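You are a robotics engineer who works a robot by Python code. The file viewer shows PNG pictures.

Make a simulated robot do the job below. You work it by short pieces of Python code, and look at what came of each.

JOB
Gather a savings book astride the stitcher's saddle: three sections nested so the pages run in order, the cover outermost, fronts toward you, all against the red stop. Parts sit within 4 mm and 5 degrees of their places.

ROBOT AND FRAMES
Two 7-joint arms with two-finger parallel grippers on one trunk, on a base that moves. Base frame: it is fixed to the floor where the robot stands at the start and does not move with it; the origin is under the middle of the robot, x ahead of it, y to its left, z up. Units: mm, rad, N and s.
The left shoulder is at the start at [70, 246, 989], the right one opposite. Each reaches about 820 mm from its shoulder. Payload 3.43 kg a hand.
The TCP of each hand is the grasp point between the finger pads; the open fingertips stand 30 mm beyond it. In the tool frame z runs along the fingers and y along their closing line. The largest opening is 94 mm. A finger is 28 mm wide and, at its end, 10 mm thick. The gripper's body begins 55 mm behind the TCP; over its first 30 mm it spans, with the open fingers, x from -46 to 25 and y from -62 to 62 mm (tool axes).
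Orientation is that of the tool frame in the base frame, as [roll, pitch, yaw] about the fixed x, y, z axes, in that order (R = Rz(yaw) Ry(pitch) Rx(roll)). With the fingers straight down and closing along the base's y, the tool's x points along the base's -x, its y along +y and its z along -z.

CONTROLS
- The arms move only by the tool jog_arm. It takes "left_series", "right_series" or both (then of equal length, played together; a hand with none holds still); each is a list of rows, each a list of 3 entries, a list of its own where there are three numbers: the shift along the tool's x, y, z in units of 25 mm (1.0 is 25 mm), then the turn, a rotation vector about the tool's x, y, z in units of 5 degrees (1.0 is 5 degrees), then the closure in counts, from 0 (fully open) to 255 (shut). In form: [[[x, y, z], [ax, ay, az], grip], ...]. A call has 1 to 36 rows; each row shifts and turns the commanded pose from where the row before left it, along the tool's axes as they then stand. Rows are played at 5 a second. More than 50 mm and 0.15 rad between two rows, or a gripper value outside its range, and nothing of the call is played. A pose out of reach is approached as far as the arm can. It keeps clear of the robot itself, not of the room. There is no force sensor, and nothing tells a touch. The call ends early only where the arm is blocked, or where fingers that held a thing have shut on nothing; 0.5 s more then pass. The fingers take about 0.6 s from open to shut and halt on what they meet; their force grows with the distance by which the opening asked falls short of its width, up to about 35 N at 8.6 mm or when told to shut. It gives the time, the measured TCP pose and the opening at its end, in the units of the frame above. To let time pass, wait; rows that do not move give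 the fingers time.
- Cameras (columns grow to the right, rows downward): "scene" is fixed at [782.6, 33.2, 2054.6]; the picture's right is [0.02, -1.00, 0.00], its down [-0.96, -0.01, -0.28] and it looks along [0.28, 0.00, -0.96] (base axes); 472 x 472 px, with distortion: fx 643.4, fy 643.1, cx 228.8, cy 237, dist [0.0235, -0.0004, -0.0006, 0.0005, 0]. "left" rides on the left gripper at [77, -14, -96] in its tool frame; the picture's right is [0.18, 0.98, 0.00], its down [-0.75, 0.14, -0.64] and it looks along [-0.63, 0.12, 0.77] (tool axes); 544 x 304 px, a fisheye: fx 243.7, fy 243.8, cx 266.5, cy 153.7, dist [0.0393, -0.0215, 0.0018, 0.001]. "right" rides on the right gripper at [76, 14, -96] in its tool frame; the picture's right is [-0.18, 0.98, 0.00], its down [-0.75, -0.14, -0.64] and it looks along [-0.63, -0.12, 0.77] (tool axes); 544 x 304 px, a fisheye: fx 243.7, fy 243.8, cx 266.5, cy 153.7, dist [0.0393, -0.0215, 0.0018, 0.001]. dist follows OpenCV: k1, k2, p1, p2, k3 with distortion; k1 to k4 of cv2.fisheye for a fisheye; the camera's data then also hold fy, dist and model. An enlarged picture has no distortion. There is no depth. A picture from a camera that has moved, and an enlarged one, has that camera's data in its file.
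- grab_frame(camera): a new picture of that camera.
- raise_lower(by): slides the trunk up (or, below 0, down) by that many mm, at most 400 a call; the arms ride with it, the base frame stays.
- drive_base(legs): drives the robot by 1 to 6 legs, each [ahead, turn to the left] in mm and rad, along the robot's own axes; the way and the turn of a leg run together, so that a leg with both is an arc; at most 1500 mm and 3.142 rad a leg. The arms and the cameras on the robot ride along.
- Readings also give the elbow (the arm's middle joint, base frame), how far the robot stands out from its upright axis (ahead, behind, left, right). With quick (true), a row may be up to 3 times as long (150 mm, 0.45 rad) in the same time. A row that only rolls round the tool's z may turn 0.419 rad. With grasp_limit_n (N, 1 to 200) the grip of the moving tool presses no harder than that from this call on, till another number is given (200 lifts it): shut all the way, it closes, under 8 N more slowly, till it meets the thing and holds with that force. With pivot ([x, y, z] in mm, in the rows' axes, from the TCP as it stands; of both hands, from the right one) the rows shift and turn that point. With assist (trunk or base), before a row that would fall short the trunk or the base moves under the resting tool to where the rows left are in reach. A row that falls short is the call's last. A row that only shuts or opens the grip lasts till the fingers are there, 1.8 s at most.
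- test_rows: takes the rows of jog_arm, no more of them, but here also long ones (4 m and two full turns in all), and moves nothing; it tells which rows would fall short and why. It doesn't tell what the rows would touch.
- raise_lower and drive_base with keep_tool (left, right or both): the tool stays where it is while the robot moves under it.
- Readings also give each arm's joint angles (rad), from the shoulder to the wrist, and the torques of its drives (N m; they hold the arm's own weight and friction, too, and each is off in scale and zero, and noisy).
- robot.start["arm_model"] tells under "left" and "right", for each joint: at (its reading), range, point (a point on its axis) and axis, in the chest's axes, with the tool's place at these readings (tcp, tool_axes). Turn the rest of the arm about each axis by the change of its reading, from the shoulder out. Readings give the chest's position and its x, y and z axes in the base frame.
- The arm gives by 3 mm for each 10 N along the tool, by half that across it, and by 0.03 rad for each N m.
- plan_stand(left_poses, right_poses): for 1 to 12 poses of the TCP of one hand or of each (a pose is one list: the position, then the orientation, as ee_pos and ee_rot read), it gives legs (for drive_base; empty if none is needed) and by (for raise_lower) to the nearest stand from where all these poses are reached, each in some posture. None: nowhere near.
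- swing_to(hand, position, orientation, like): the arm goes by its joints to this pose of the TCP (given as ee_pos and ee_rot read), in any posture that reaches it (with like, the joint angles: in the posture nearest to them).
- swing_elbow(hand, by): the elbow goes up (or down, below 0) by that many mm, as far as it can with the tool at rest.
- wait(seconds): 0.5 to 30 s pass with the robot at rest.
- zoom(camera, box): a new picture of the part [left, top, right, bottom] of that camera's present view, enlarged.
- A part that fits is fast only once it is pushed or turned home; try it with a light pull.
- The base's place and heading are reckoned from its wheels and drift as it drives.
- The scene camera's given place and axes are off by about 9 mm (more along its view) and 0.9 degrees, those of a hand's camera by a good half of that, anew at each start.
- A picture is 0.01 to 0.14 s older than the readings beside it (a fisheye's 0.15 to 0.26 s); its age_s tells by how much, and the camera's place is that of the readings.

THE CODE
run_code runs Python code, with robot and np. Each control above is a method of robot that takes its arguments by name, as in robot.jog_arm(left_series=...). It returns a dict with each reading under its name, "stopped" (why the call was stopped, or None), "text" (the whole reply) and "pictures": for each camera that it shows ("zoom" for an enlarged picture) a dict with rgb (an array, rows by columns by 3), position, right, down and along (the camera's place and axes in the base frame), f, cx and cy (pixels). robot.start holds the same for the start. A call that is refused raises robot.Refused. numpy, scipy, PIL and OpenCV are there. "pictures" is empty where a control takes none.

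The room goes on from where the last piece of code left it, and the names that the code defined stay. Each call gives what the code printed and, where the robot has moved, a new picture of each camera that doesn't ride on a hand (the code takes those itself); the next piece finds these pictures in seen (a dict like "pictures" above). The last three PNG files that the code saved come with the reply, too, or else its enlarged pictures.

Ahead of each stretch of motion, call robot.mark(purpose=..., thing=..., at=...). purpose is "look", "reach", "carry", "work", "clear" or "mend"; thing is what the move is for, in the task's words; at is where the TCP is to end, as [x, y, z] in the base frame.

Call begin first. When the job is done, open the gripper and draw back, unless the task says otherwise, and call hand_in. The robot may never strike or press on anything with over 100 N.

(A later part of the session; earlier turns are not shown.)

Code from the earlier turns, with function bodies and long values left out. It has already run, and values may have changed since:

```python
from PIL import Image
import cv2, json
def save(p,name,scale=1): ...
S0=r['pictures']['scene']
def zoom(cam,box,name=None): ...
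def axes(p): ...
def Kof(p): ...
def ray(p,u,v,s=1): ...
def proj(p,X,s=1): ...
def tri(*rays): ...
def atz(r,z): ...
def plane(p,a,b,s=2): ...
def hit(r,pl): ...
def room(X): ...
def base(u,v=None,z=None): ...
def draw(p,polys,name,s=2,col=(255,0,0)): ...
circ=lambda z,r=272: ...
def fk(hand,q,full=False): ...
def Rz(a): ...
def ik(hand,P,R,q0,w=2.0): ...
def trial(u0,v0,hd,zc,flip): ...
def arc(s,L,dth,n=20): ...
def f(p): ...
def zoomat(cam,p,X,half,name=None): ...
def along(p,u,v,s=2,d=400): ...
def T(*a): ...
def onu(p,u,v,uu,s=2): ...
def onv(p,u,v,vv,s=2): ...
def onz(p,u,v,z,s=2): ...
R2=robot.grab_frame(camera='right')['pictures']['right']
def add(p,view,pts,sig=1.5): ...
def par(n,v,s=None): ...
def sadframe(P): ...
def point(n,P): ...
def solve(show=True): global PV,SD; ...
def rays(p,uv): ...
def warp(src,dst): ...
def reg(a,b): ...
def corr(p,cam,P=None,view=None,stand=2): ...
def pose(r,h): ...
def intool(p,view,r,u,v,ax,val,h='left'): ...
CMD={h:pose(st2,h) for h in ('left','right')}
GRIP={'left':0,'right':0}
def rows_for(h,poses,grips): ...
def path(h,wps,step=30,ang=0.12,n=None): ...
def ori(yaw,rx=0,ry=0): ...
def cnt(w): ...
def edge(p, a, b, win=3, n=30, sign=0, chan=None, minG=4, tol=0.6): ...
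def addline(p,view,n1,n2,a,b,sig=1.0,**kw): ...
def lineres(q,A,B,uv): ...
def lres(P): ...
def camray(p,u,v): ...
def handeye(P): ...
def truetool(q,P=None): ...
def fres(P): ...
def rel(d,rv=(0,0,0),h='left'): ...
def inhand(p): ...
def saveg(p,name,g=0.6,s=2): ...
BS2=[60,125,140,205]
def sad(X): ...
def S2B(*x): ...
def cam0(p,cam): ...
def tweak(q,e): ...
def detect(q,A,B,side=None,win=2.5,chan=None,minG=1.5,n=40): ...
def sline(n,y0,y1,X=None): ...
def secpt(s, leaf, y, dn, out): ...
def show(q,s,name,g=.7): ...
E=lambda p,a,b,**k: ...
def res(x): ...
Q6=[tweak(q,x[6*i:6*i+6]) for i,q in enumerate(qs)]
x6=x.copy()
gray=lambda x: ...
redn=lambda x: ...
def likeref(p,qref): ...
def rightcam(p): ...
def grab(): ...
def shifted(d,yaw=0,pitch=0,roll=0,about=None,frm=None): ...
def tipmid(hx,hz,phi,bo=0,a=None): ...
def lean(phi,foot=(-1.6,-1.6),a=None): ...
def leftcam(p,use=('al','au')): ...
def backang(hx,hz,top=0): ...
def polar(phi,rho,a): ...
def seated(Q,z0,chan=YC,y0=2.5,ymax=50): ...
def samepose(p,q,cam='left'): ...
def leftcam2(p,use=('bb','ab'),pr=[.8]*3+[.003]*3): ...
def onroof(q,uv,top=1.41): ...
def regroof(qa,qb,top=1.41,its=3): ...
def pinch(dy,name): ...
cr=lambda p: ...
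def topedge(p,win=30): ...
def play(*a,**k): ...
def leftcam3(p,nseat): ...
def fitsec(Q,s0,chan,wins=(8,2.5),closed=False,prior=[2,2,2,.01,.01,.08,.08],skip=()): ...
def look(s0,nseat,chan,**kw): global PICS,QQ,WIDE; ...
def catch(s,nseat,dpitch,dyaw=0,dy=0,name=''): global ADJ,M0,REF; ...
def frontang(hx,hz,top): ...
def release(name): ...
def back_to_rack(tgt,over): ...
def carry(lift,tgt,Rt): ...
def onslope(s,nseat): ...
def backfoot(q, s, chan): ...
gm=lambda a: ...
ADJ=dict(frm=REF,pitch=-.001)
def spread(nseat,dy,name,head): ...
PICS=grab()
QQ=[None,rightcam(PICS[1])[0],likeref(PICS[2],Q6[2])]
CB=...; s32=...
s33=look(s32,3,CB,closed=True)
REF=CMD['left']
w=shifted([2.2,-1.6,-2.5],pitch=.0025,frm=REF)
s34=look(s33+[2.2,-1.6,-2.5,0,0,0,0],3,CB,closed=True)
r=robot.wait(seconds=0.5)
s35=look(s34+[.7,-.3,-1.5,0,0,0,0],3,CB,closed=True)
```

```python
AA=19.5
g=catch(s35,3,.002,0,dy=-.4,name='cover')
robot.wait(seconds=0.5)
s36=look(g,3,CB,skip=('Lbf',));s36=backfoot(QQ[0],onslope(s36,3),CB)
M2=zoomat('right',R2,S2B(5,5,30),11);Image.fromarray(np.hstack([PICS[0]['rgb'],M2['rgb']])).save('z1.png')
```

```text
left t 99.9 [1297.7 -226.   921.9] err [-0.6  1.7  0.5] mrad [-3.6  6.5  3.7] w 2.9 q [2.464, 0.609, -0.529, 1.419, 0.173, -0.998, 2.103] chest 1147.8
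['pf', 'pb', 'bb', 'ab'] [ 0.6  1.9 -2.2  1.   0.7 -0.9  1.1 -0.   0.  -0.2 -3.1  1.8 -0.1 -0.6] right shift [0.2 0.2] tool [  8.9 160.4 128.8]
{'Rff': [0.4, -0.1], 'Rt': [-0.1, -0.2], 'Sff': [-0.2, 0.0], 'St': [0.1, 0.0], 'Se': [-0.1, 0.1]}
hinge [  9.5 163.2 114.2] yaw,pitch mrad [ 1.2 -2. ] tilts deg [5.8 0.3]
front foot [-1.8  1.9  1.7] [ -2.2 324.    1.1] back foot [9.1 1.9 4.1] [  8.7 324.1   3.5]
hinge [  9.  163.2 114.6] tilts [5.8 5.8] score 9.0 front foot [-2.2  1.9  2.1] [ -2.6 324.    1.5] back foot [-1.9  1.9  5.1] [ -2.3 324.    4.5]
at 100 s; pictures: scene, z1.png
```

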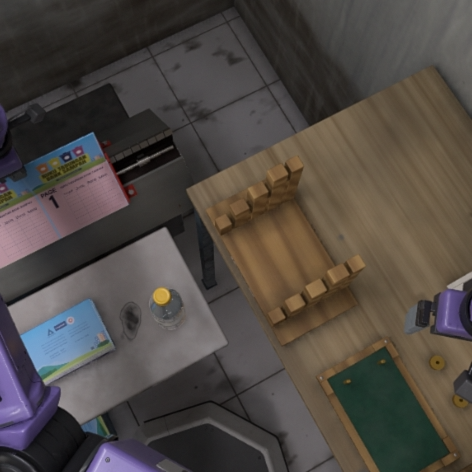

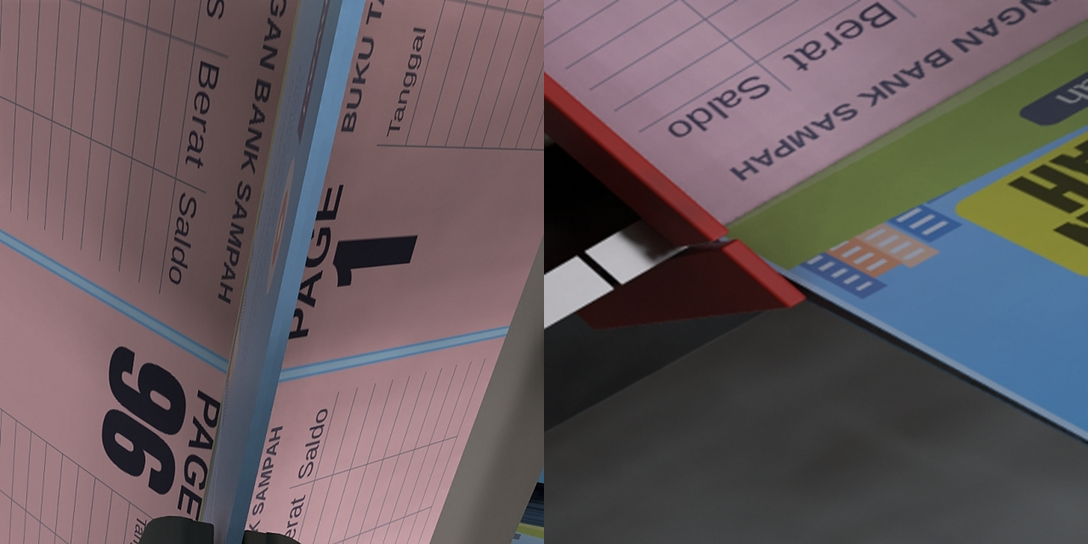

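```python
ADJ['pitch']=.003
r=spread(3,-1.5,'cover',[(15,107),(21,103),(27,96),(29,88),(27,83),(20,81.5)])
st37=release('cover')
PICS=grab();QQ=[None,rightcam(PICS[1])[0],likeref(PICS[2],Q6[2])];sB=seated(QQ,4.2,chan=[0,1,0],y0=1)
O1=zoom('scene',BS2,'z1.png');N6=zoom('left',[170,0,380,210]);saveg(N6,'z2.png',.7,1)
N7=zoom('left',[190,150,260,220]);N8=zoom('left',[245,165,295,215]);Image.fromarray(gm(np.hstack([N7['rgb'],N8['rgb']]))).save('z3.png')
```

```text
left t 103.3 [1289.2 -227.6  857.3] err [-0.5  1.7  0.5] mrad [ 0.5 -1.6  1.6] w 17.7 q [2.321, 0.661, -0.452, 1.422, 0.124, -0.838, 2.065] chest 1147.7
left t 104.1 [1289.  -227.8  854. ] err [-0.7  1.6  0.2] mrad [ 0.5 -1.6  1.6] w 26.5 q [2.313, 0.665, -0.447, 1.419, 0.124, -0.833, 2.063] chest 1147.7
['Rff', 'Rt', 'Sff', 'Sbf', 'Se', 'Seb'] [-1.5 -1.7  0.6  2.3  0.   0.1 -0.1  0.2  0.1 -0.2  0.1 -0.2] 
hinge [ -3.8 161.9   8.2] gap 0.83 mrad [ 0.2 -0.4] tilts [ 44.3 -45.4]
at 104 s; pictures: scene, z1.png, z2.png, z3.png
```

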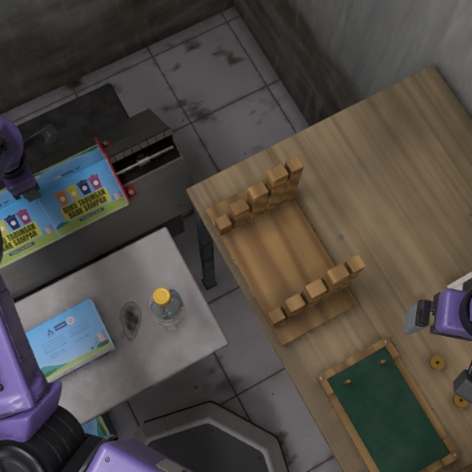

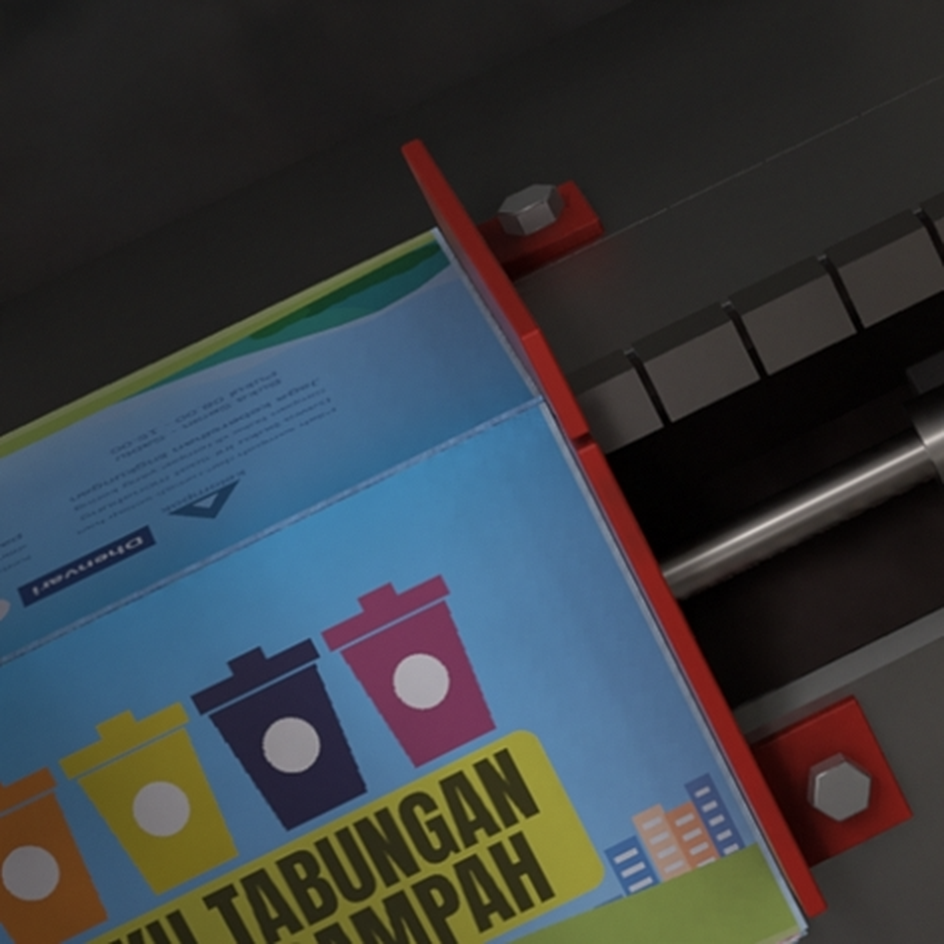

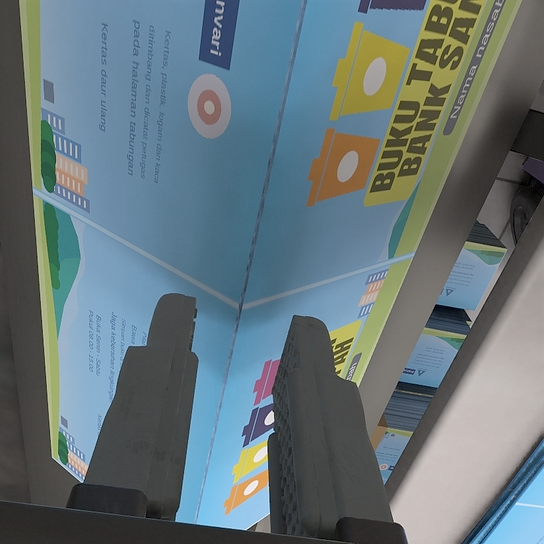

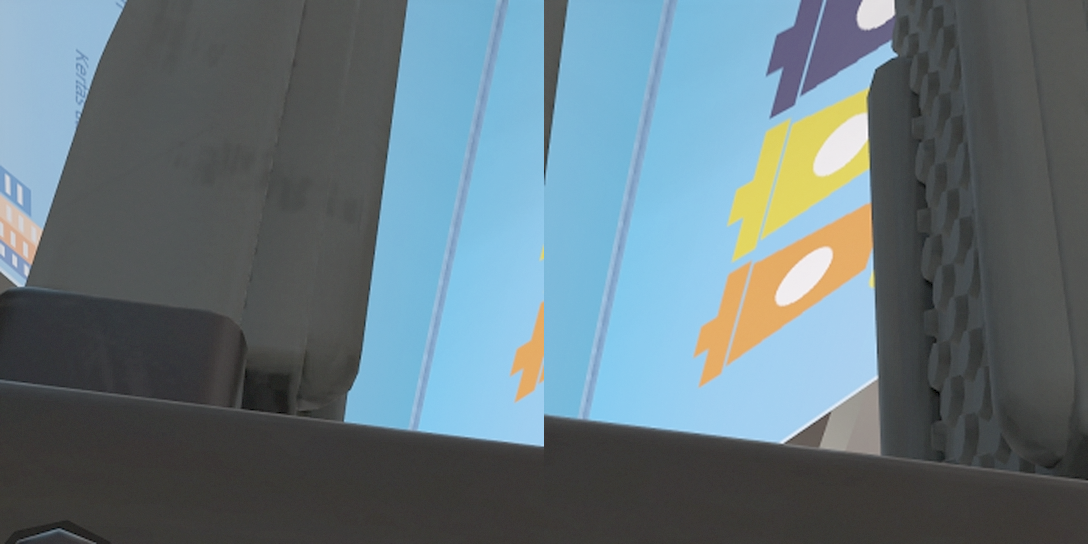

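```python
O4=zoom('scene',[105,180,145,220]);save(O4,'z3.png',1)
REF=CMD['left']
pl_=path('left',[shifted([3,120,-2]),shifted([4.3,178,-8]),shifted([4.3,186,-18]),shifted([4.3,186,-35])],step=28)
robot.mark(purpose='reach',thing='free end of the savings book',at=shifted([4.3,183,-43])[0].tolist())
st38=play(pl_,gl=cnt(32));robot.wait(seconds=.5)
Y1=zoom('left',[205,60,335,190]);saveg(Y1,'z1.png',.6)
q=tweak(cam0(Y1,'left'),x6[:6]+[1.5,1.5,-1.5,0.002,0.002,-.002]);print(sad(truetool(q)[0]))
show(q,np.array([0,161.9,4.24,0,0,np.pi/4,-np.pi/4]),'z2.png')
```

```text
left t 106.6 [1290.7  -42.   817.8] err [-0.7  1.3 -1. ] mrad [0.5 0.6 1.6] w 31.3 q [2.539, 0.993, -0.778, 1.381, 0.042, -0.773, 1.712] chest 1148.2
[  3.6 347.   24.1]
at 107 s; pictures: scene, z3.png, z1.png, z2.png
```

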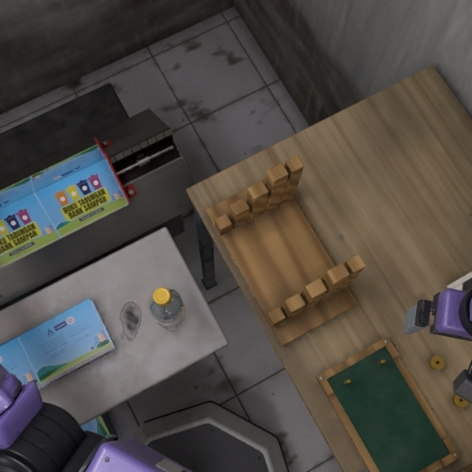

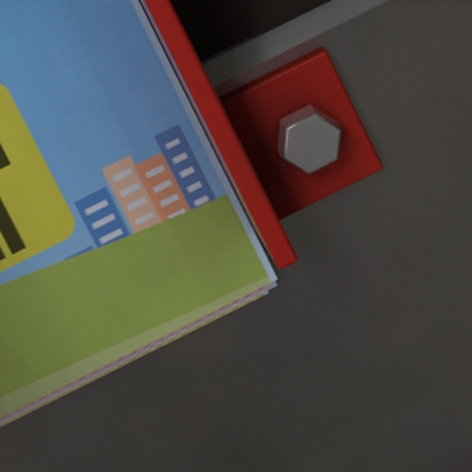

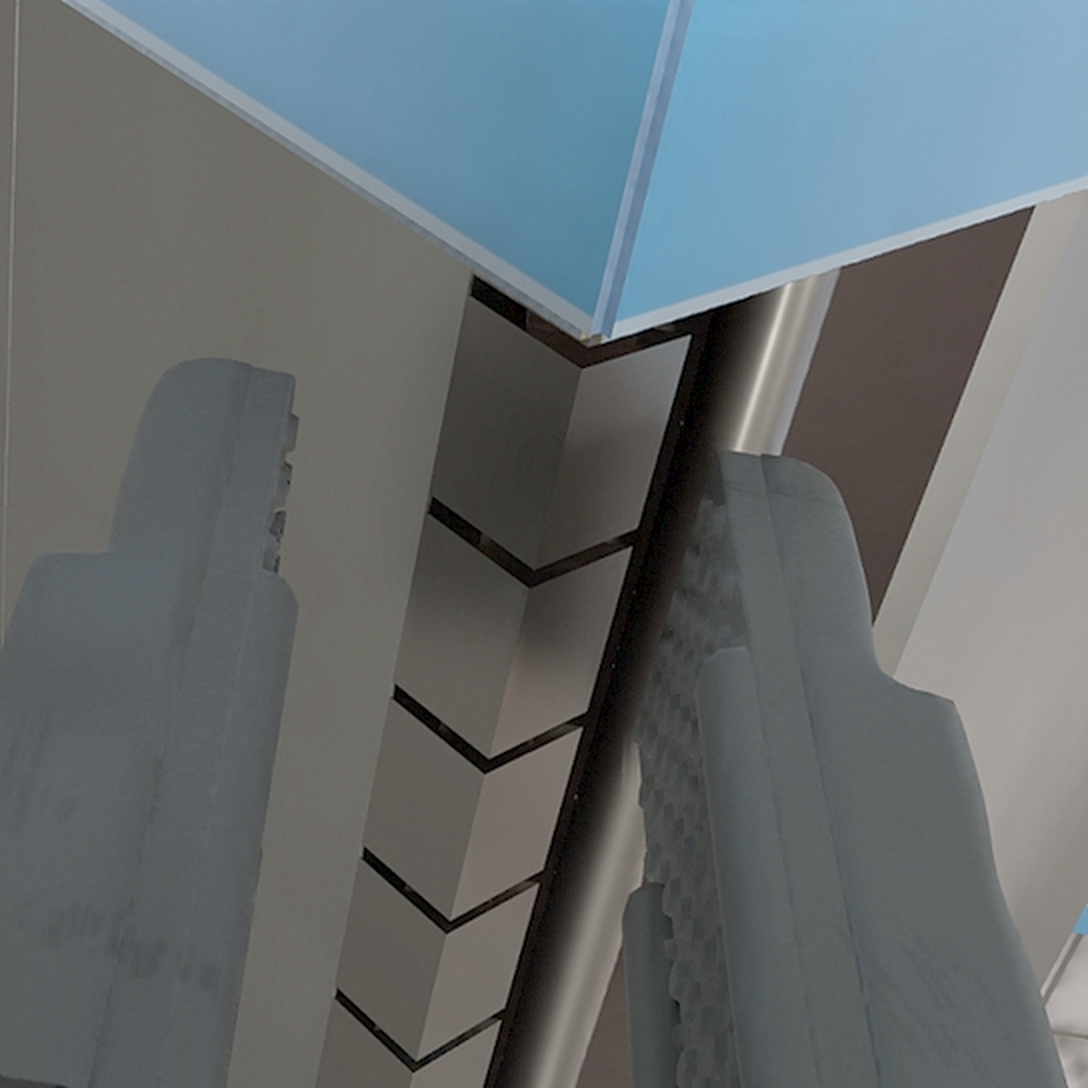

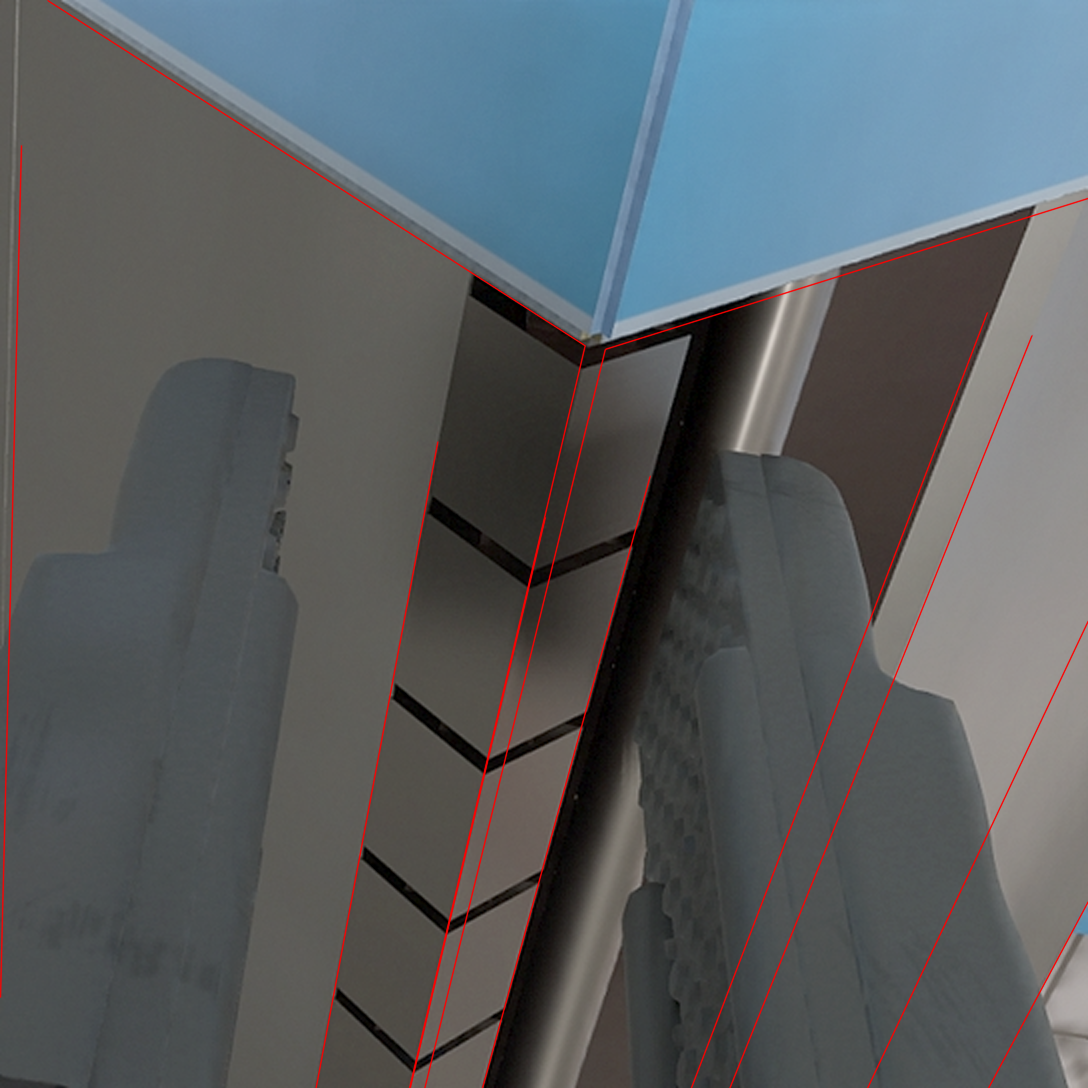

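```python
REF=CMD['left']
robot.mark(purpose='work',thing='jog the savings book against the red stop',at=shifted([0,-16,-7])[0].tolist())
def corner():
    p=zoom('scene',[105,180,145,220]);return cv2.resize(gm(p['rgb'][245:315,235:305]),None,fx=7,fy=7,interpolation=cv2.INTER_CUBIC)
c0=corner()
st39=play([shifted(d,frm=REF) for d in ([0,-2,-4],[0,-5,-7],[0,-8,-7],[0,-10.5,-7],[0,-12,-7])]);print(st38['left_joint torques'],st39['left_joint torques'])
c1=corner();Image.fromarray(np.hstack([c0,c1])).save('z1.png')
Y2=zoom('left',[205,60,335,190]);saveg(Y2,'z2.png',.6,1)
```

```text
left t 108.5 [1290.5  -52.5  810.7] err [-1.   2.8 -1.1] mrad [ 0.5 -1.6  1.6] w 31.5 q [2.492, 0.988, -0.731, 1.381, 0.033, -0.756, 1.733] chest 1148.2
[7.04, -12.15, 0.8, -5.71, -0.49, 0.36, -0.06] [7.17, -12.39, 1.39, -5.27, -0.34, 0.37, -0.07]
at 109 s; pictures: scene, z1.png, z2.png
```

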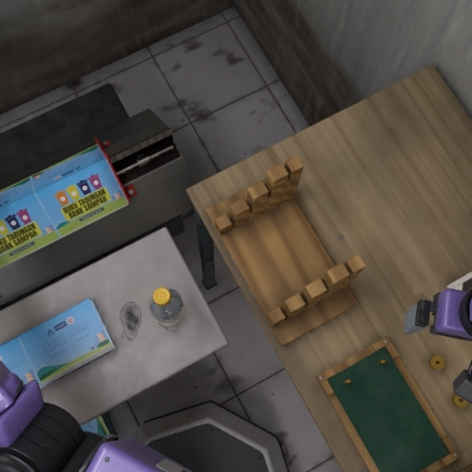

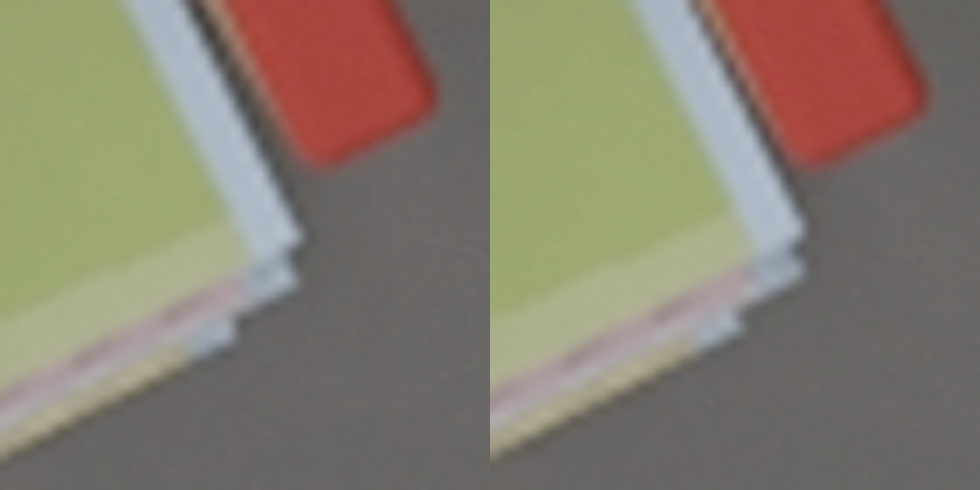

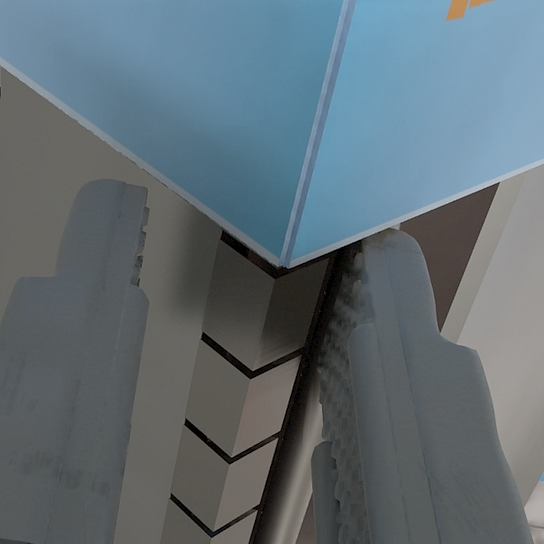

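```python
st40=play([shifted(d,frm=REF) for d in ([0,-13.4,-7],[0,-14.8,-7])]);print(st40['left_joint torques'])
c2=corner();Image.fromarray(np.hstack([c1,c2])).save('z1.png')
```

```text
left t 109.3 [1290.6  -56.3  812.1] err [-1.   1.8  0.3] mrad [ 2.5 -1.6  1.6] w 31.5 q [2.487, 0.983, -0.724, 1.382, 0.035, -0.756, 1.738] chest 1148.5
[8.14, -12.55, 1.85, -5.33, -0.07, 0.28, -0.05]
at 109 s; pictures: scene, z1.png
```

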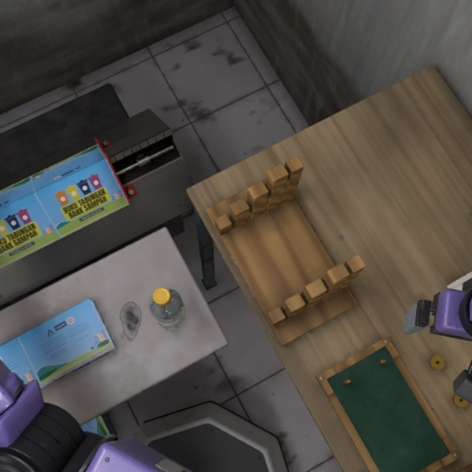

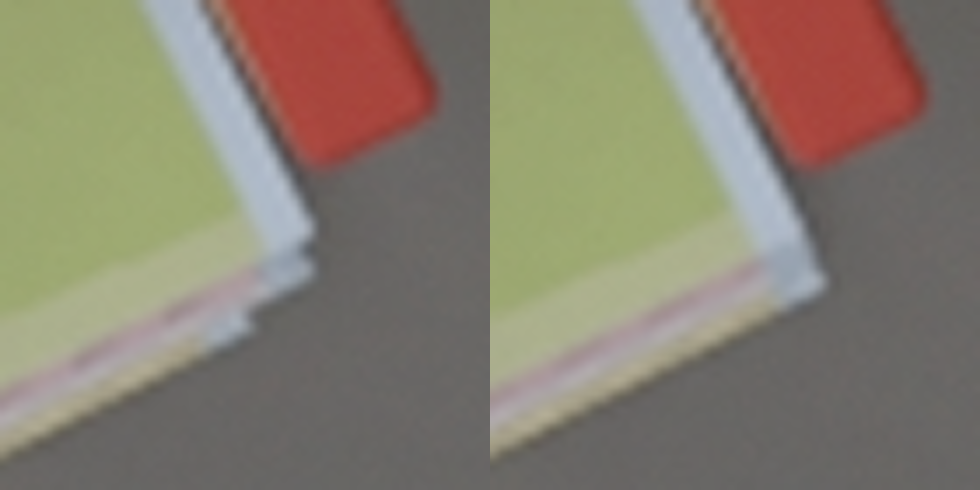

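```python
pl_=path('left',[shifted([0,7,3]),shifted([0,12,45]),shifted([-70,15,160])],step=28)
pl_=[shifted([0,5,0])]+pl_[1:]
robot.mark(purpose='clear',thing='savings book',at=pl_[-1][0].tolist())
print([ (room(p[0])-room(CMD['left'][0])).round(0).tolist() for p in pl_])
g=[GRIP['left']]*3+list(np.linspace(GRIP['left'],0,len(pl_)-2)[1:])
st41=play(pl_,gl=g);robot.wait(seconds=.5)
PICS=grab();QQ=[None,rightcam(PICS[1])[0],likeref(PICS[2],Q6[2])];sB=seated(QQ,4.2,chan=[0,1,0],y0=.5)
c3=corner();Sf=robot.grab_frame(camera='scene')['pictures']['scene']
Image.fromarray(np.hstack([S0['rgb'],Sf['rgb'],c3[:472,:472]])).save('z1.png');saveg(PICS[2],'z2.png',.85)
Yf=zoom('left',[20,0,100,70]);Yg=zoom('left',[190,0,350,130]);Image.fromarray(gm(np.hstack([PICS[1]['rgb'],Yg['rgb']]))).save('z3.png')
```

```text
[[-0.0, 5.0, 0.0], [0.0, 11.0, 28.0], [-1.0, 12.0, 51.0], [-6.0, 13.0, 73.0], [-15.0, 14.0, 95.0], [-28.0, 15.0, 115.0], [-42.0, 15.0, 134.0], [-57.0, 15.0, 149.0], [-70.0, 14.0, 160.0]]
left t 111.6 [1220.2  -41.4  969.7] err [-1.2  2.7 -2.1] mrad [-2.5 -1.6 -0.4] w 93.7 q [2.761, 0.442, -1.136, 1.819, 0.478, -0.911, 1.45] chest 1147.2
['Rff', 'Rt', 'Sff', 'Sbf', 'Se', 'Seb'] [-0.2 -1.1 -0.3  1.6  1.3 -1.4  0.7 -0.7  1.5  2.1  2.9  0.8] 
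hinge [ -2.2 160.9   6.6] gap -0.2 mrad [ -9.2 -11. ] tilts [ 44.9 -45.2]
at 112 s; pictures: scene, z1.png, z2.png, z3.png
```

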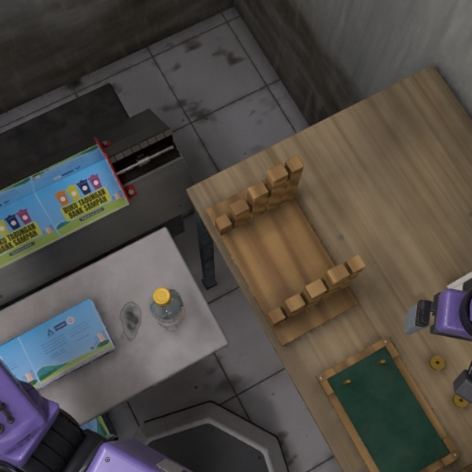

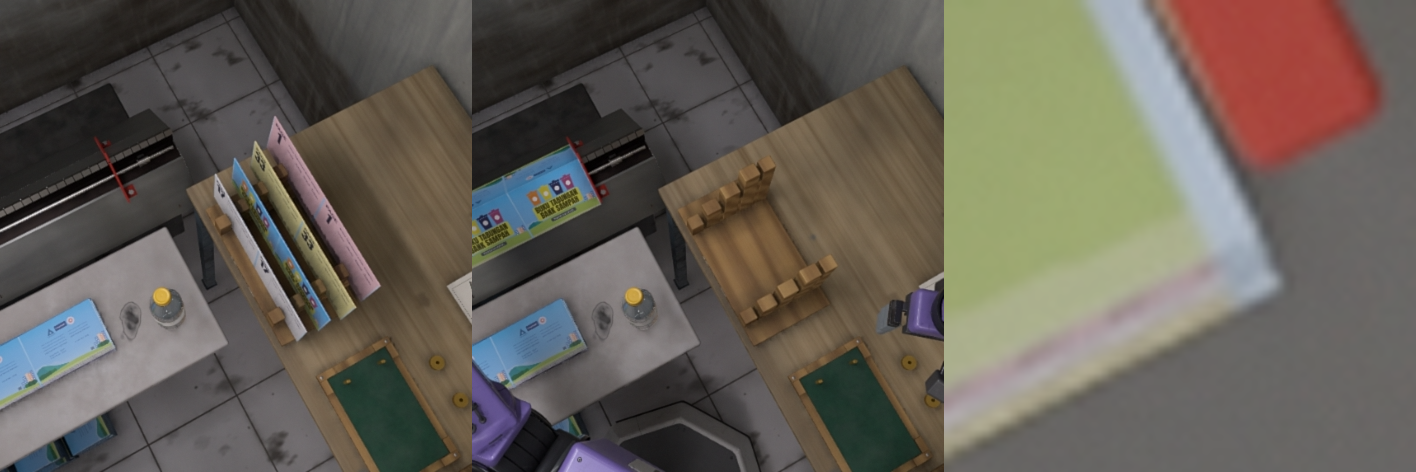

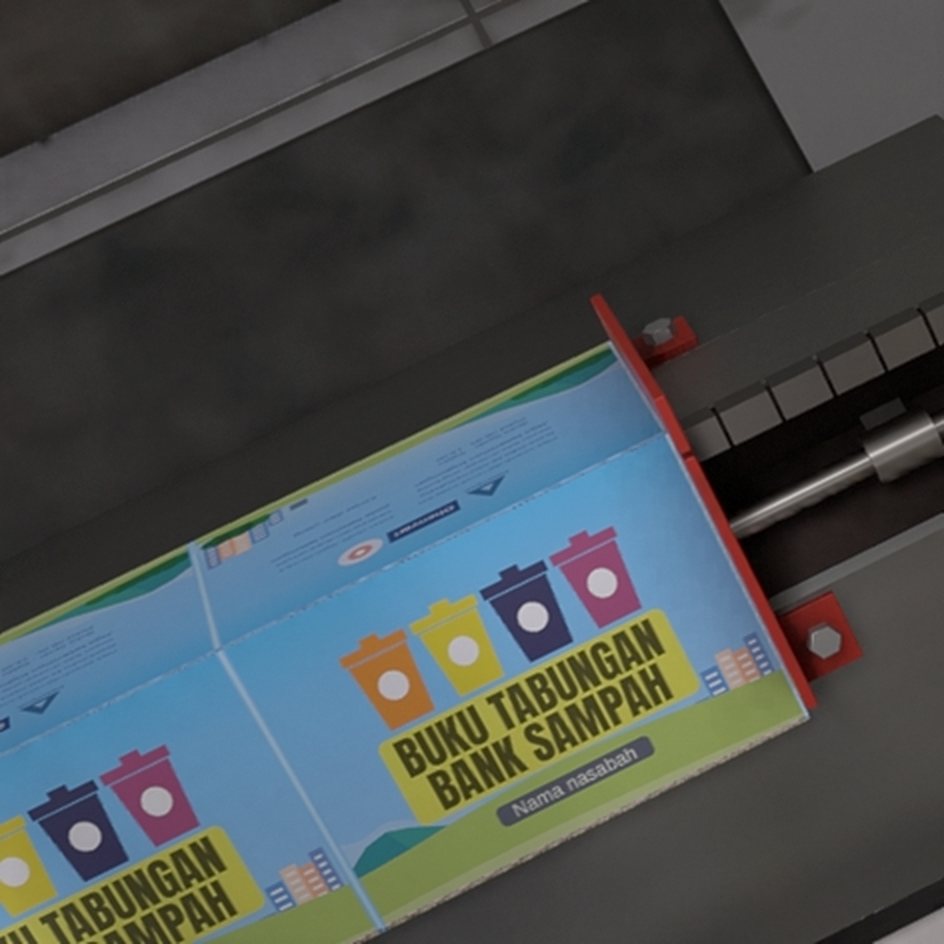

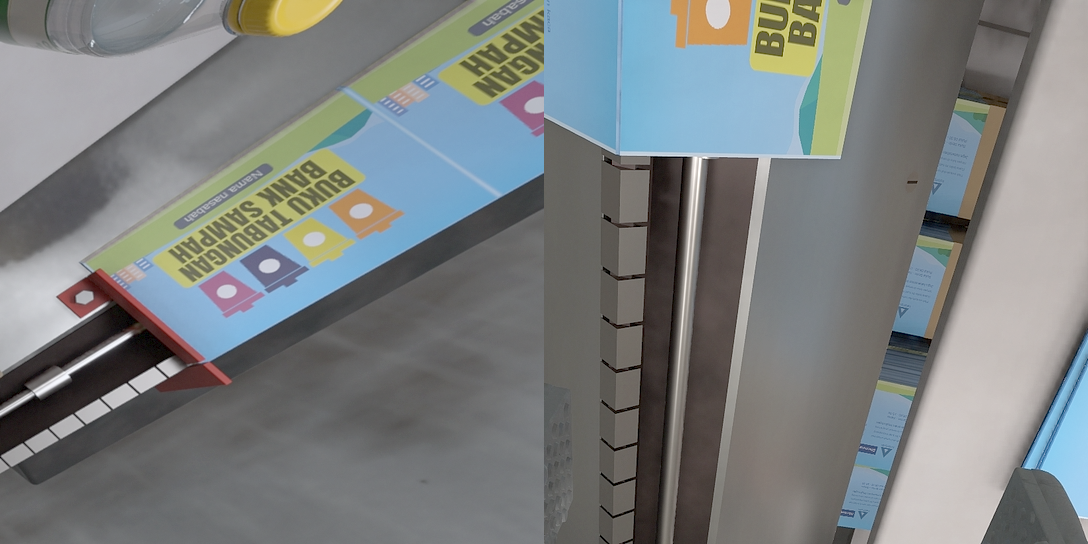

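Request:
hand_in()

```text
Handed in.
```

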